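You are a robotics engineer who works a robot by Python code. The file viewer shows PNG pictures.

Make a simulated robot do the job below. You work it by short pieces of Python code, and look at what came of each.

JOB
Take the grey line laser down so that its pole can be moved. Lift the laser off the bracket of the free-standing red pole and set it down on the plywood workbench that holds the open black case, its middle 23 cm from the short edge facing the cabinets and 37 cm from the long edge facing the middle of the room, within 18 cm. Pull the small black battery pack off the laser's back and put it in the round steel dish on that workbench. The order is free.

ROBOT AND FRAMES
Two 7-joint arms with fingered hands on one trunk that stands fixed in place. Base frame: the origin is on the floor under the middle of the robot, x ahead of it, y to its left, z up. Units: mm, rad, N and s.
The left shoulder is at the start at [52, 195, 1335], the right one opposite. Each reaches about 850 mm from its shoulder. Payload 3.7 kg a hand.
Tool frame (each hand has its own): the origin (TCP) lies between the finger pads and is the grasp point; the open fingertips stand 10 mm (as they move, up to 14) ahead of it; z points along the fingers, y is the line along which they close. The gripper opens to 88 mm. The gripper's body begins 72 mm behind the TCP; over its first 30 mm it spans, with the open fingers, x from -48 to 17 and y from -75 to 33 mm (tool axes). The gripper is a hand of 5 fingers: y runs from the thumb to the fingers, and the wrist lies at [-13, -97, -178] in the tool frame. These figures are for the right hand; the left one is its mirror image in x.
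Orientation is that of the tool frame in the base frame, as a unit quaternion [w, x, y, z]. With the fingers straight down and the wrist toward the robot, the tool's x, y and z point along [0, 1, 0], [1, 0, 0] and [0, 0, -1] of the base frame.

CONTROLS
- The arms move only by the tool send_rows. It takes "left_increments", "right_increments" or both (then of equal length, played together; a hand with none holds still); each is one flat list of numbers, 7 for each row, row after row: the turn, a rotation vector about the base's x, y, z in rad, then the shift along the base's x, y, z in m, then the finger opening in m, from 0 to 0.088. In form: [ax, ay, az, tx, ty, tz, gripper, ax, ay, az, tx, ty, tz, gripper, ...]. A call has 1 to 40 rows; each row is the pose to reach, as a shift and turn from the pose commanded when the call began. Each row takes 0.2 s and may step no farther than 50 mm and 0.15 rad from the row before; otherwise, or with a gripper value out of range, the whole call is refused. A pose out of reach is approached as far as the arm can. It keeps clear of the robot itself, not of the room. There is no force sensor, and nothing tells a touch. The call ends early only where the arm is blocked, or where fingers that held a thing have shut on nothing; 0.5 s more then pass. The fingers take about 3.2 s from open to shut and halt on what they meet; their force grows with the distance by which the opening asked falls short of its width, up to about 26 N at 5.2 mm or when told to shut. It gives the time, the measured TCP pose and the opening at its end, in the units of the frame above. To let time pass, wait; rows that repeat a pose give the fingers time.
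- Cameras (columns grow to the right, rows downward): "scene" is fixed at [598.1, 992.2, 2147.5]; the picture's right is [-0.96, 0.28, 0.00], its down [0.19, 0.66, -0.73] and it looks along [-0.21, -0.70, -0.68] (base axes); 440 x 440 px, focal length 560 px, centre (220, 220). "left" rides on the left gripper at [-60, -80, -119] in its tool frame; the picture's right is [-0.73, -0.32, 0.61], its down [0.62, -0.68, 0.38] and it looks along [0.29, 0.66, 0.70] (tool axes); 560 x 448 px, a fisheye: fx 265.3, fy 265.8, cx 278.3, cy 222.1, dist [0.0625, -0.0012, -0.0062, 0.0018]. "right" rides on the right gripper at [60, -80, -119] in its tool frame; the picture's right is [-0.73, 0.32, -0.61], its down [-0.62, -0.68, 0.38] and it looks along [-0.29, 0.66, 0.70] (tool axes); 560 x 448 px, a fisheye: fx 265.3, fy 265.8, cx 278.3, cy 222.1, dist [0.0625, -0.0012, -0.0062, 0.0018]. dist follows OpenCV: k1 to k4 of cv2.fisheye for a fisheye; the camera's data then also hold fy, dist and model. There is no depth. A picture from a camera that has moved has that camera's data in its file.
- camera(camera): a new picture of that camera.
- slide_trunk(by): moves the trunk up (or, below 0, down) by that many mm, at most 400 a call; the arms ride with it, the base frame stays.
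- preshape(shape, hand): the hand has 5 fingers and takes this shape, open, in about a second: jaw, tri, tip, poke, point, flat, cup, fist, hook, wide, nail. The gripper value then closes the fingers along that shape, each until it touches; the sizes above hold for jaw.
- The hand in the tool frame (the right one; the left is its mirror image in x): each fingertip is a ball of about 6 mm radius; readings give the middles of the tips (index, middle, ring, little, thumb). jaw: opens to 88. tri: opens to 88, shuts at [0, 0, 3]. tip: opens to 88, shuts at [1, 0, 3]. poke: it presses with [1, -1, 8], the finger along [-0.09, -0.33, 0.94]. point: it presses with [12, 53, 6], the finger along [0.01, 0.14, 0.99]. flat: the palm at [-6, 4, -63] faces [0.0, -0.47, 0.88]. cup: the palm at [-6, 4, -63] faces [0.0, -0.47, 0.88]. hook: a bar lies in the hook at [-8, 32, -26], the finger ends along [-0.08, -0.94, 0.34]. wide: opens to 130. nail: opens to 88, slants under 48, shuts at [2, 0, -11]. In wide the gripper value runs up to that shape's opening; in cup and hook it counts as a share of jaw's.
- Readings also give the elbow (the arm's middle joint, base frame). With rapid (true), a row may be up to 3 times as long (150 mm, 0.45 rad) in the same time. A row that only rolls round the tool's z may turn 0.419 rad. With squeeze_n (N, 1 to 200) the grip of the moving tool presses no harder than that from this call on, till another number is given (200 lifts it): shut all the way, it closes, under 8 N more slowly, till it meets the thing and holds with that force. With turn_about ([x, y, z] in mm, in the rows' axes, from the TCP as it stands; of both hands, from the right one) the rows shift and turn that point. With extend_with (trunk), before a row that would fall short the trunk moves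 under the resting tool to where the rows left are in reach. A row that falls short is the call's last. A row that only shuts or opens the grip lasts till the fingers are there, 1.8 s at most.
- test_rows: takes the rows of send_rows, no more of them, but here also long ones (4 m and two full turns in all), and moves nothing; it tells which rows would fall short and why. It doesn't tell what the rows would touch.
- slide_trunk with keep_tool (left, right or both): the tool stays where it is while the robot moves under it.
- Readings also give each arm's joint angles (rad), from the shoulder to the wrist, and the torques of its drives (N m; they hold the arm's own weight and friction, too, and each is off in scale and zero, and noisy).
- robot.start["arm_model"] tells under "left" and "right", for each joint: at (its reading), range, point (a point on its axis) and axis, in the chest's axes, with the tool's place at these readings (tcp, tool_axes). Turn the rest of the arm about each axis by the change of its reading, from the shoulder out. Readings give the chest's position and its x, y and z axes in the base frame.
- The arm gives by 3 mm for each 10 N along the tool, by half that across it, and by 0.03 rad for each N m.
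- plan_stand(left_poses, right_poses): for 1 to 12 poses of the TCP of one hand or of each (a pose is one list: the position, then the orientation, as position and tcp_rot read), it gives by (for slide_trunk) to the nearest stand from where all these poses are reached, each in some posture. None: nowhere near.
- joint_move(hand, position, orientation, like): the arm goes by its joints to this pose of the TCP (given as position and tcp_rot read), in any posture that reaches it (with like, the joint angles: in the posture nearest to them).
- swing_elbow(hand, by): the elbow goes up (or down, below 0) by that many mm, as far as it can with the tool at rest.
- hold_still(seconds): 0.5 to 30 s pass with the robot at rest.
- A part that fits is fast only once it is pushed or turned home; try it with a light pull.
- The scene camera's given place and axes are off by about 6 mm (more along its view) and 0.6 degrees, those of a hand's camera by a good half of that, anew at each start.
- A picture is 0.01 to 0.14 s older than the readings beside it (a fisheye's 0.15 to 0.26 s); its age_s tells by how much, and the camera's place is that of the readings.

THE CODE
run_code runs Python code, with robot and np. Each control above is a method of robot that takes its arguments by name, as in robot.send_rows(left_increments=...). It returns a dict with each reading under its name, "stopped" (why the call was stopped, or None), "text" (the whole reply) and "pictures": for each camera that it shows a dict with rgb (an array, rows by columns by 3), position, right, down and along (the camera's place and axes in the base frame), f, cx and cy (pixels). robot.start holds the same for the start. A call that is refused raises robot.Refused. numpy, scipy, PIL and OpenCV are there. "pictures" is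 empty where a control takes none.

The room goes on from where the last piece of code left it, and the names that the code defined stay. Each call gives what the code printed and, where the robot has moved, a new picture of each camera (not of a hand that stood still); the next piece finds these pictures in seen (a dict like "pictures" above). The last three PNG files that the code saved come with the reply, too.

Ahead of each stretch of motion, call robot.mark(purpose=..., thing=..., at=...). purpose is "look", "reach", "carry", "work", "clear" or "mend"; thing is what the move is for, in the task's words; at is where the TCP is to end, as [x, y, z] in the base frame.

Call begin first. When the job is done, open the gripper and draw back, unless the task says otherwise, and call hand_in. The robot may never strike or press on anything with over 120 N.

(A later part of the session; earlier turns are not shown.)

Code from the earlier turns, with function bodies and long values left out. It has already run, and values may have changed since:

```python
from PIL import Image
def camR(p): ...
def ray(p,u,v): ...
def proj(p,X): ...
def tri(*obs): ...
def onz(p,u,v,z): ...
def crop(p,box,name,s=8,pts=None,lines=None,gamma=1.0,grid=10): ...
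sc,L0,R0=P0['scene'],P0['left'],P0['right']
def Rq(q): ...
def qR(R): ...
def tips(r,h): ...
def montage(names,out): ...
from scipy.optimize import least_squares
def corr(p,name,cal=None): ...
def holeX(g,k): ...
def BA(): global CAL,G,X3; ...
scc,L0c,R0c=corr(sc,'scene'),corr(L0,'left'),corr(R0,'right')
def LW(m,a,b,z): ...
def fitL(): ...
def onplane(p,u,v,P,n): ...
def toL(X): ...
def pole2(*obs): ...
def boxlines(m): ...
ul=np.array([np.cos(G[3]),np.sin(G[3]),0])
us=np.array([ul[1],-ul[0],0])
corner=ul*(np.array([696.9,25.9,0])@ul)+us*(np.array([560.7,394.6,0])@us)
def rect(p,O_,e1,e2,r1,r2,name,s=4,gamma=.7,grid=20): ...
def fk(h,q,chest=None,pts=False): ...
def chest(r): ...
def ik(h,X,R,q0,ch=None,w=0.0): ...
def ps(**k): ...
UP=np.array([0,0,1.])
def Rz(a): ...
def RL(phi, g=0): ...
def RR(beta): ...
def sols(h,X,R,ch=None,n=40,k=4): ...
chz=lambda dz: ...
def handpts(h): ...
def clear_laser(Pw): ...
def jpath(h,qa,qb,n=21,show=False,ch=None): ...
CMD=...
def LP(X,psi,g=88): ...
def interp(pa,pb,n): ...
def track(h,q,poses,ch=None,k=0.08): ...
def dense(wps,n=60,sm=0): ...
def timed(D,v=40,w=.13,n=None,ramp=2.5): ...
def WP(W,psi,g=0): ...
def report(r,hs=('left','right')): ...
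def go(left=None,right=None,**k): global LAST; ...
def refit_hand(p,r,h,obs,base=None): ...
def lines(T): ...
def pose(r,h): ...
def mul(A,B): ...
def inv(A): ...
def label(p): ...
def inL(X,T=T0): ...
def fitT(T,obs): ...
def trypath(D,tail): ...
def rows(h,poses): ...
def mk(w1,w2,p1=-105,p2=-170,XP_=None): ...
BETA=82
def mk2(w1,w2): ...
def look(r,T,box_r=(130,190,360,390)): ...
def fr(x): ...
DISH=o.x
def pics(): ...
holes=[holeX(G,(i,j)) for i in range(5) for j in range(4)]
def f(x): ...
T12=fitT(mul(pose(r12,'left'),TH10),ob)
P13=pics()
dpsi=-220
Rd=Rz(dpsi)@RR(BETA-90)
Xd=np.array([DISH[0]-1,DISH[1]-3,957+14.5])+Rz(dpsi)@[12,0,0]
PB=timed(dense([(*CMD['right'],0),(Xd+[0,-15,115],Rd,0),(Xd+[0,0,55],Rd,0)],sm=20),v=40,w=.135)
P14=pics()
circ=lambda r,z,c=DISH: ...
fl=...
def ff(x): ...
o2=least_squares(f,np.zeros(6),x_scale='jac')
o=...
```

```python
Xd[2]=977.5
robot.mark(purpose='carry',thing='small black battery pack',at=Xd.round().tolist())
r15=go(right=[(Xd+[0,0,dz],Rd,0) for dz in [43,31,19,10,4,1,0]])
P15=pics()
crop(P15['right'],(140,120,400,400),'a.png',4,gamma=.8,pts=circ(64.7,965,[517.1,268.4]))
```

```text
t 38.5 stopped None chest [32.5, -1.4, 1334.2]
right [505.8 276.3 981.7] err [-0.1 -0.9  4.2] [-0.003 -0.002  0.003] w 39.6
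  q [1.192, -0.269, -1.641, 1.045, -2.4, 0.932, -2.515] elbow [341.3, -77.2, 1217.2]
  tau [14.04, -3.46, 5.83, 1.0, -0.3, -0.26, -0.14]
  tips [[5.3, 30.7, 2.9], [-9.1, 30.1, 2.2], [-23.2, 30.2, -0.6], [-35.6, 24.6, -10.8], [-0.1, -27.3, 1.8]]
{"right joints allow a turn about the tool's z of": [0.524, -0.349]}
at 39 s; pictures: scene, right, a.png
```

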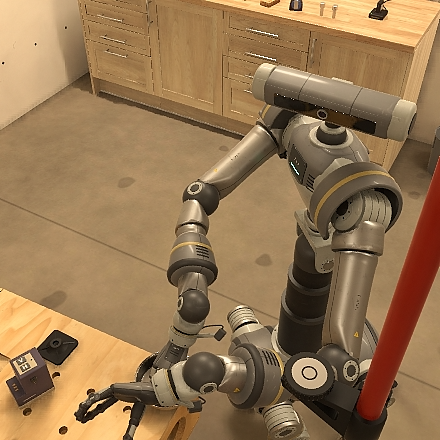

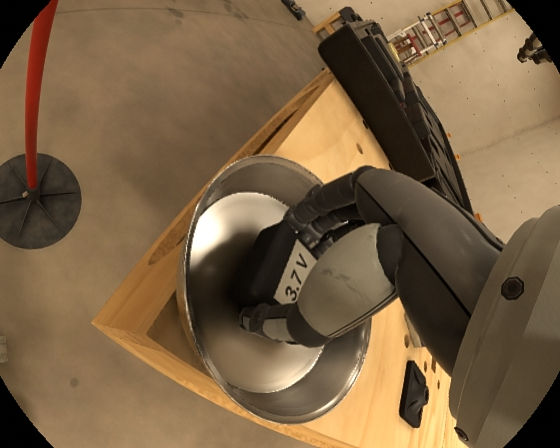

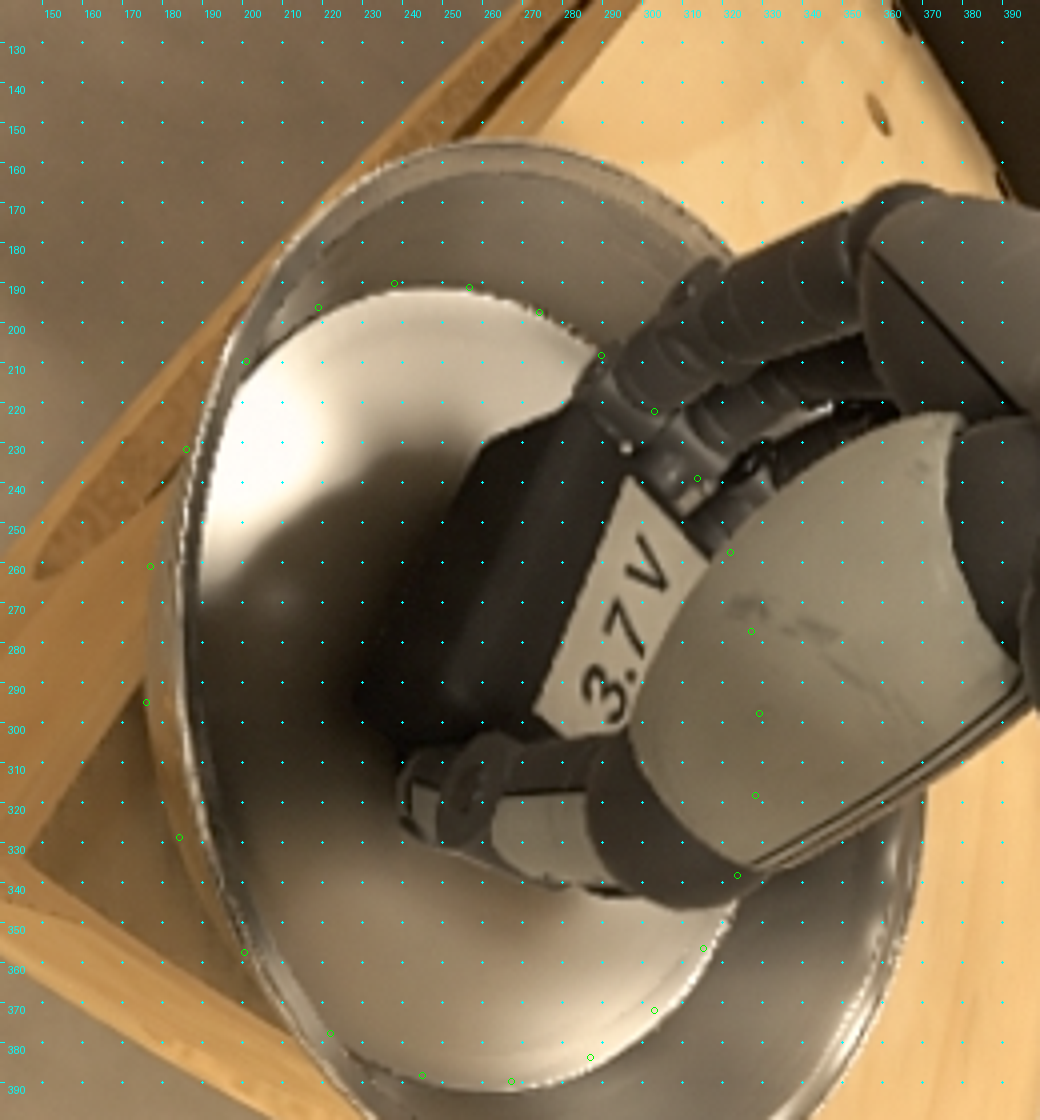

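```python
Xe=np.array([505,190,1160.])
PE=timed(dense([(Xd,Rd,66),(Xd+[0,0,85],Rd,66),(Xe,Rd,88)],sm=12),v=38)
t=robot.test_rows(right_increments=rows('right',PE))['text'];print(t);assert t.startswith('every')
robot.mark(purpose='clear',thing='small black battery pack',at=Xe.tolist())
r16=go(right=[(Xd,Rd,66)]+PE)
P16=pics()
crop(P16['right'],(0,0,560,448),'a.png',3,gamma=.8,grid=20)
Image.fromarray(np.hstack([sc['rgb'],P16['scene']['rgb']])).resize((1760,880),Image.LANCZOS).save('b.png')
mid=T12[0]+T12[1]@[-7,0,0];print('from short edge',(mid-corner)@ul,'from long edge',(mid-corner)@us)
```

```text
every row is in reach
right fingertips at the last pose, as now bent (base frame): [[521.0, 215.0, 1158.0], [532.0, 206.0, 1160.0], [542.0, 198.0, 1165.0], [548.0, 187.0, 1176.0], [488.0, 168.0, 1160.0]]
t 42.0 stopped None chest [32.9, -1.3, 1334.0]
right [ 503.8  188.5 1162.3] err [-1.2 -1.5  2.3] [-0.005  0.001  0.004] w 81.1
  q [1.524, 0.047, -1.491, 1.564, -2.124, 1.21, -2.478] elbow [386.6, -180.8, 1321.3]
  tau [17.33, -0.15, 8.98, -0.23, -0.28, -0.39, -0.23]
  tips [[5.4, 46.1, 2.8], [-10.4, 49.9, 3.0], [-22.8, 49.3, 0.9], [-35.1, 48.0, -16.9], [-0.1, -49.5, 0.2]]
{"right joints allow a turn about the tool's z of": [1.571, -0.349]}
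from short edge 208.78962270252637 from long edge 335.0053035651601
at 42 s; pictures: scene, right, a.png, b.png
```

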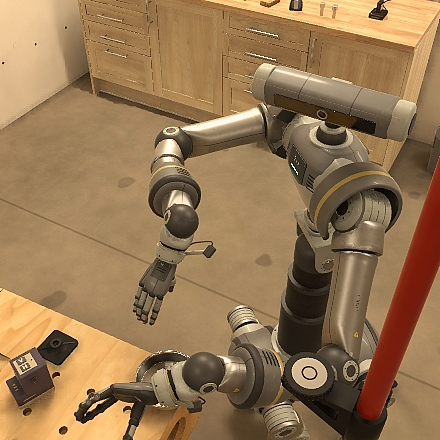

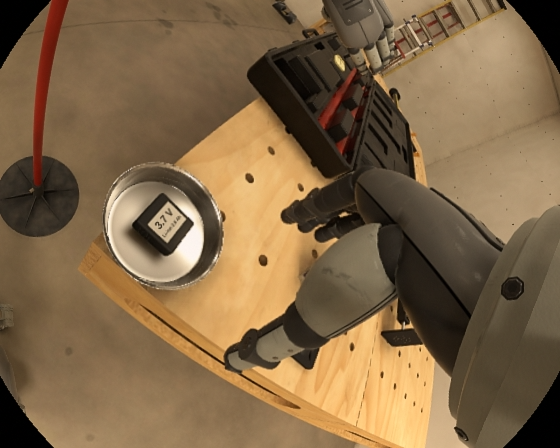

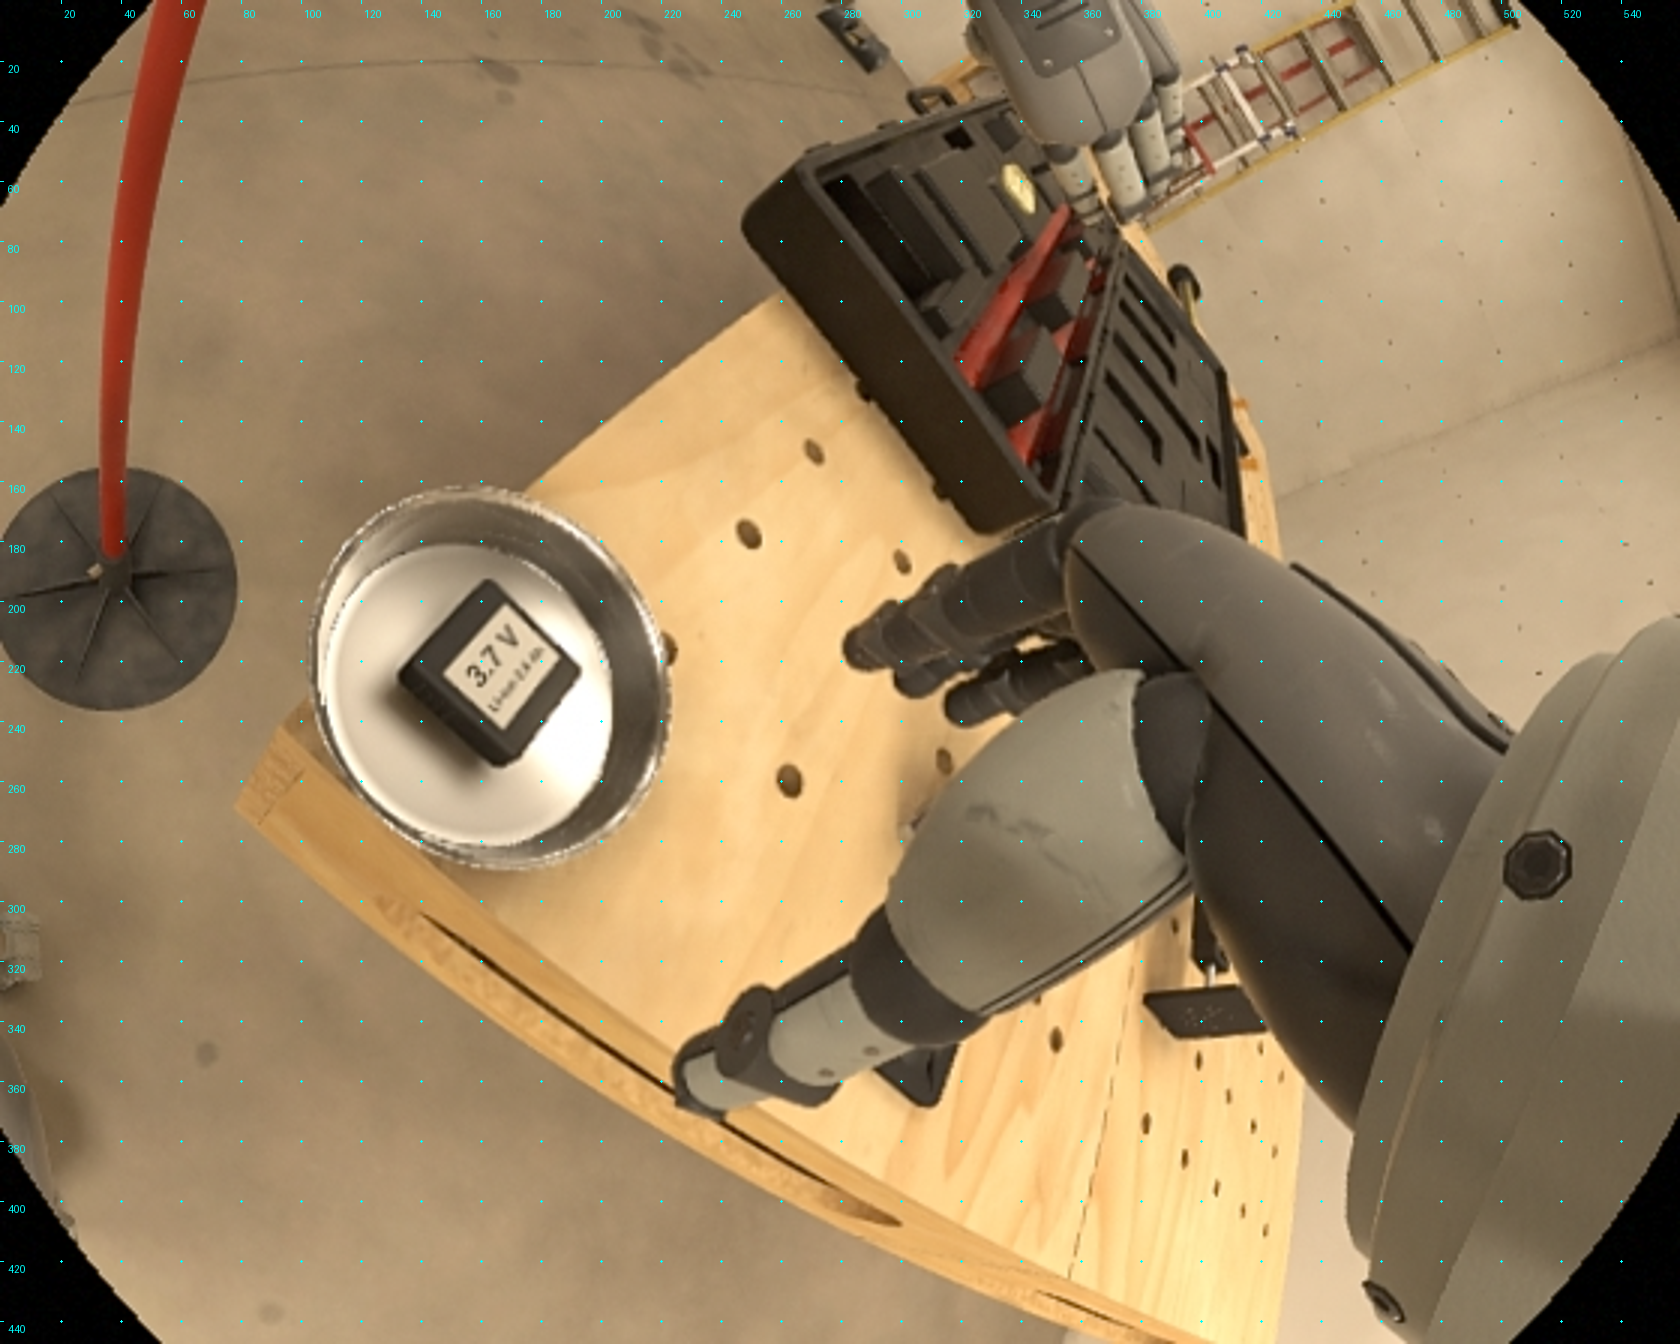

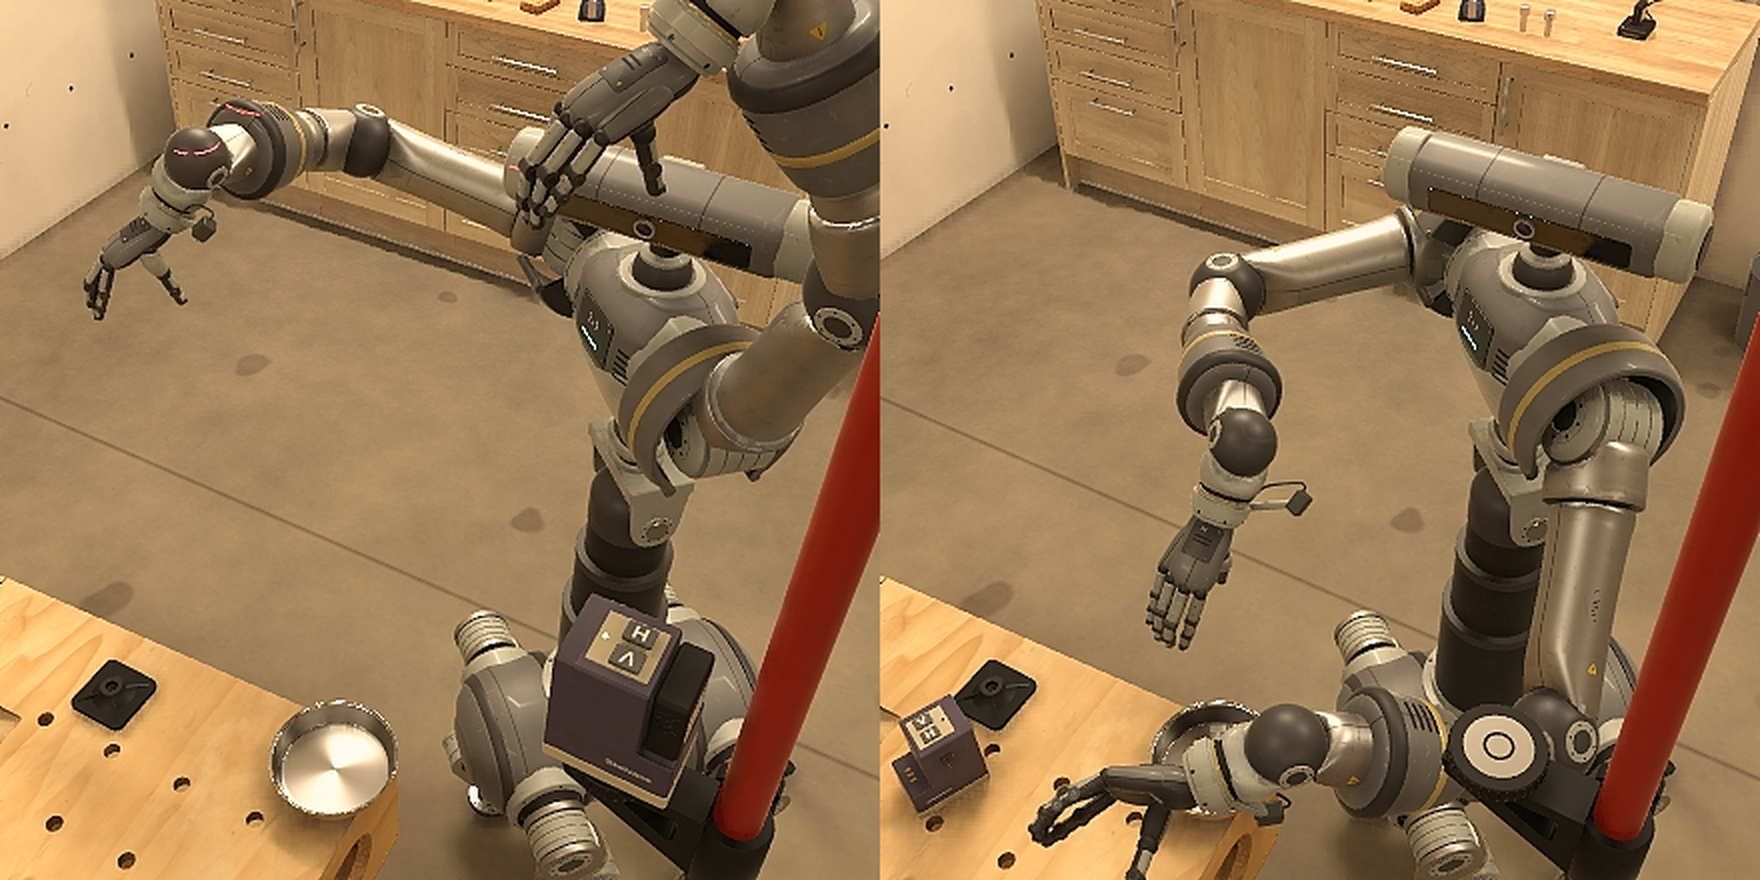

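Request:
hand_in()

```text
Handed in.
```

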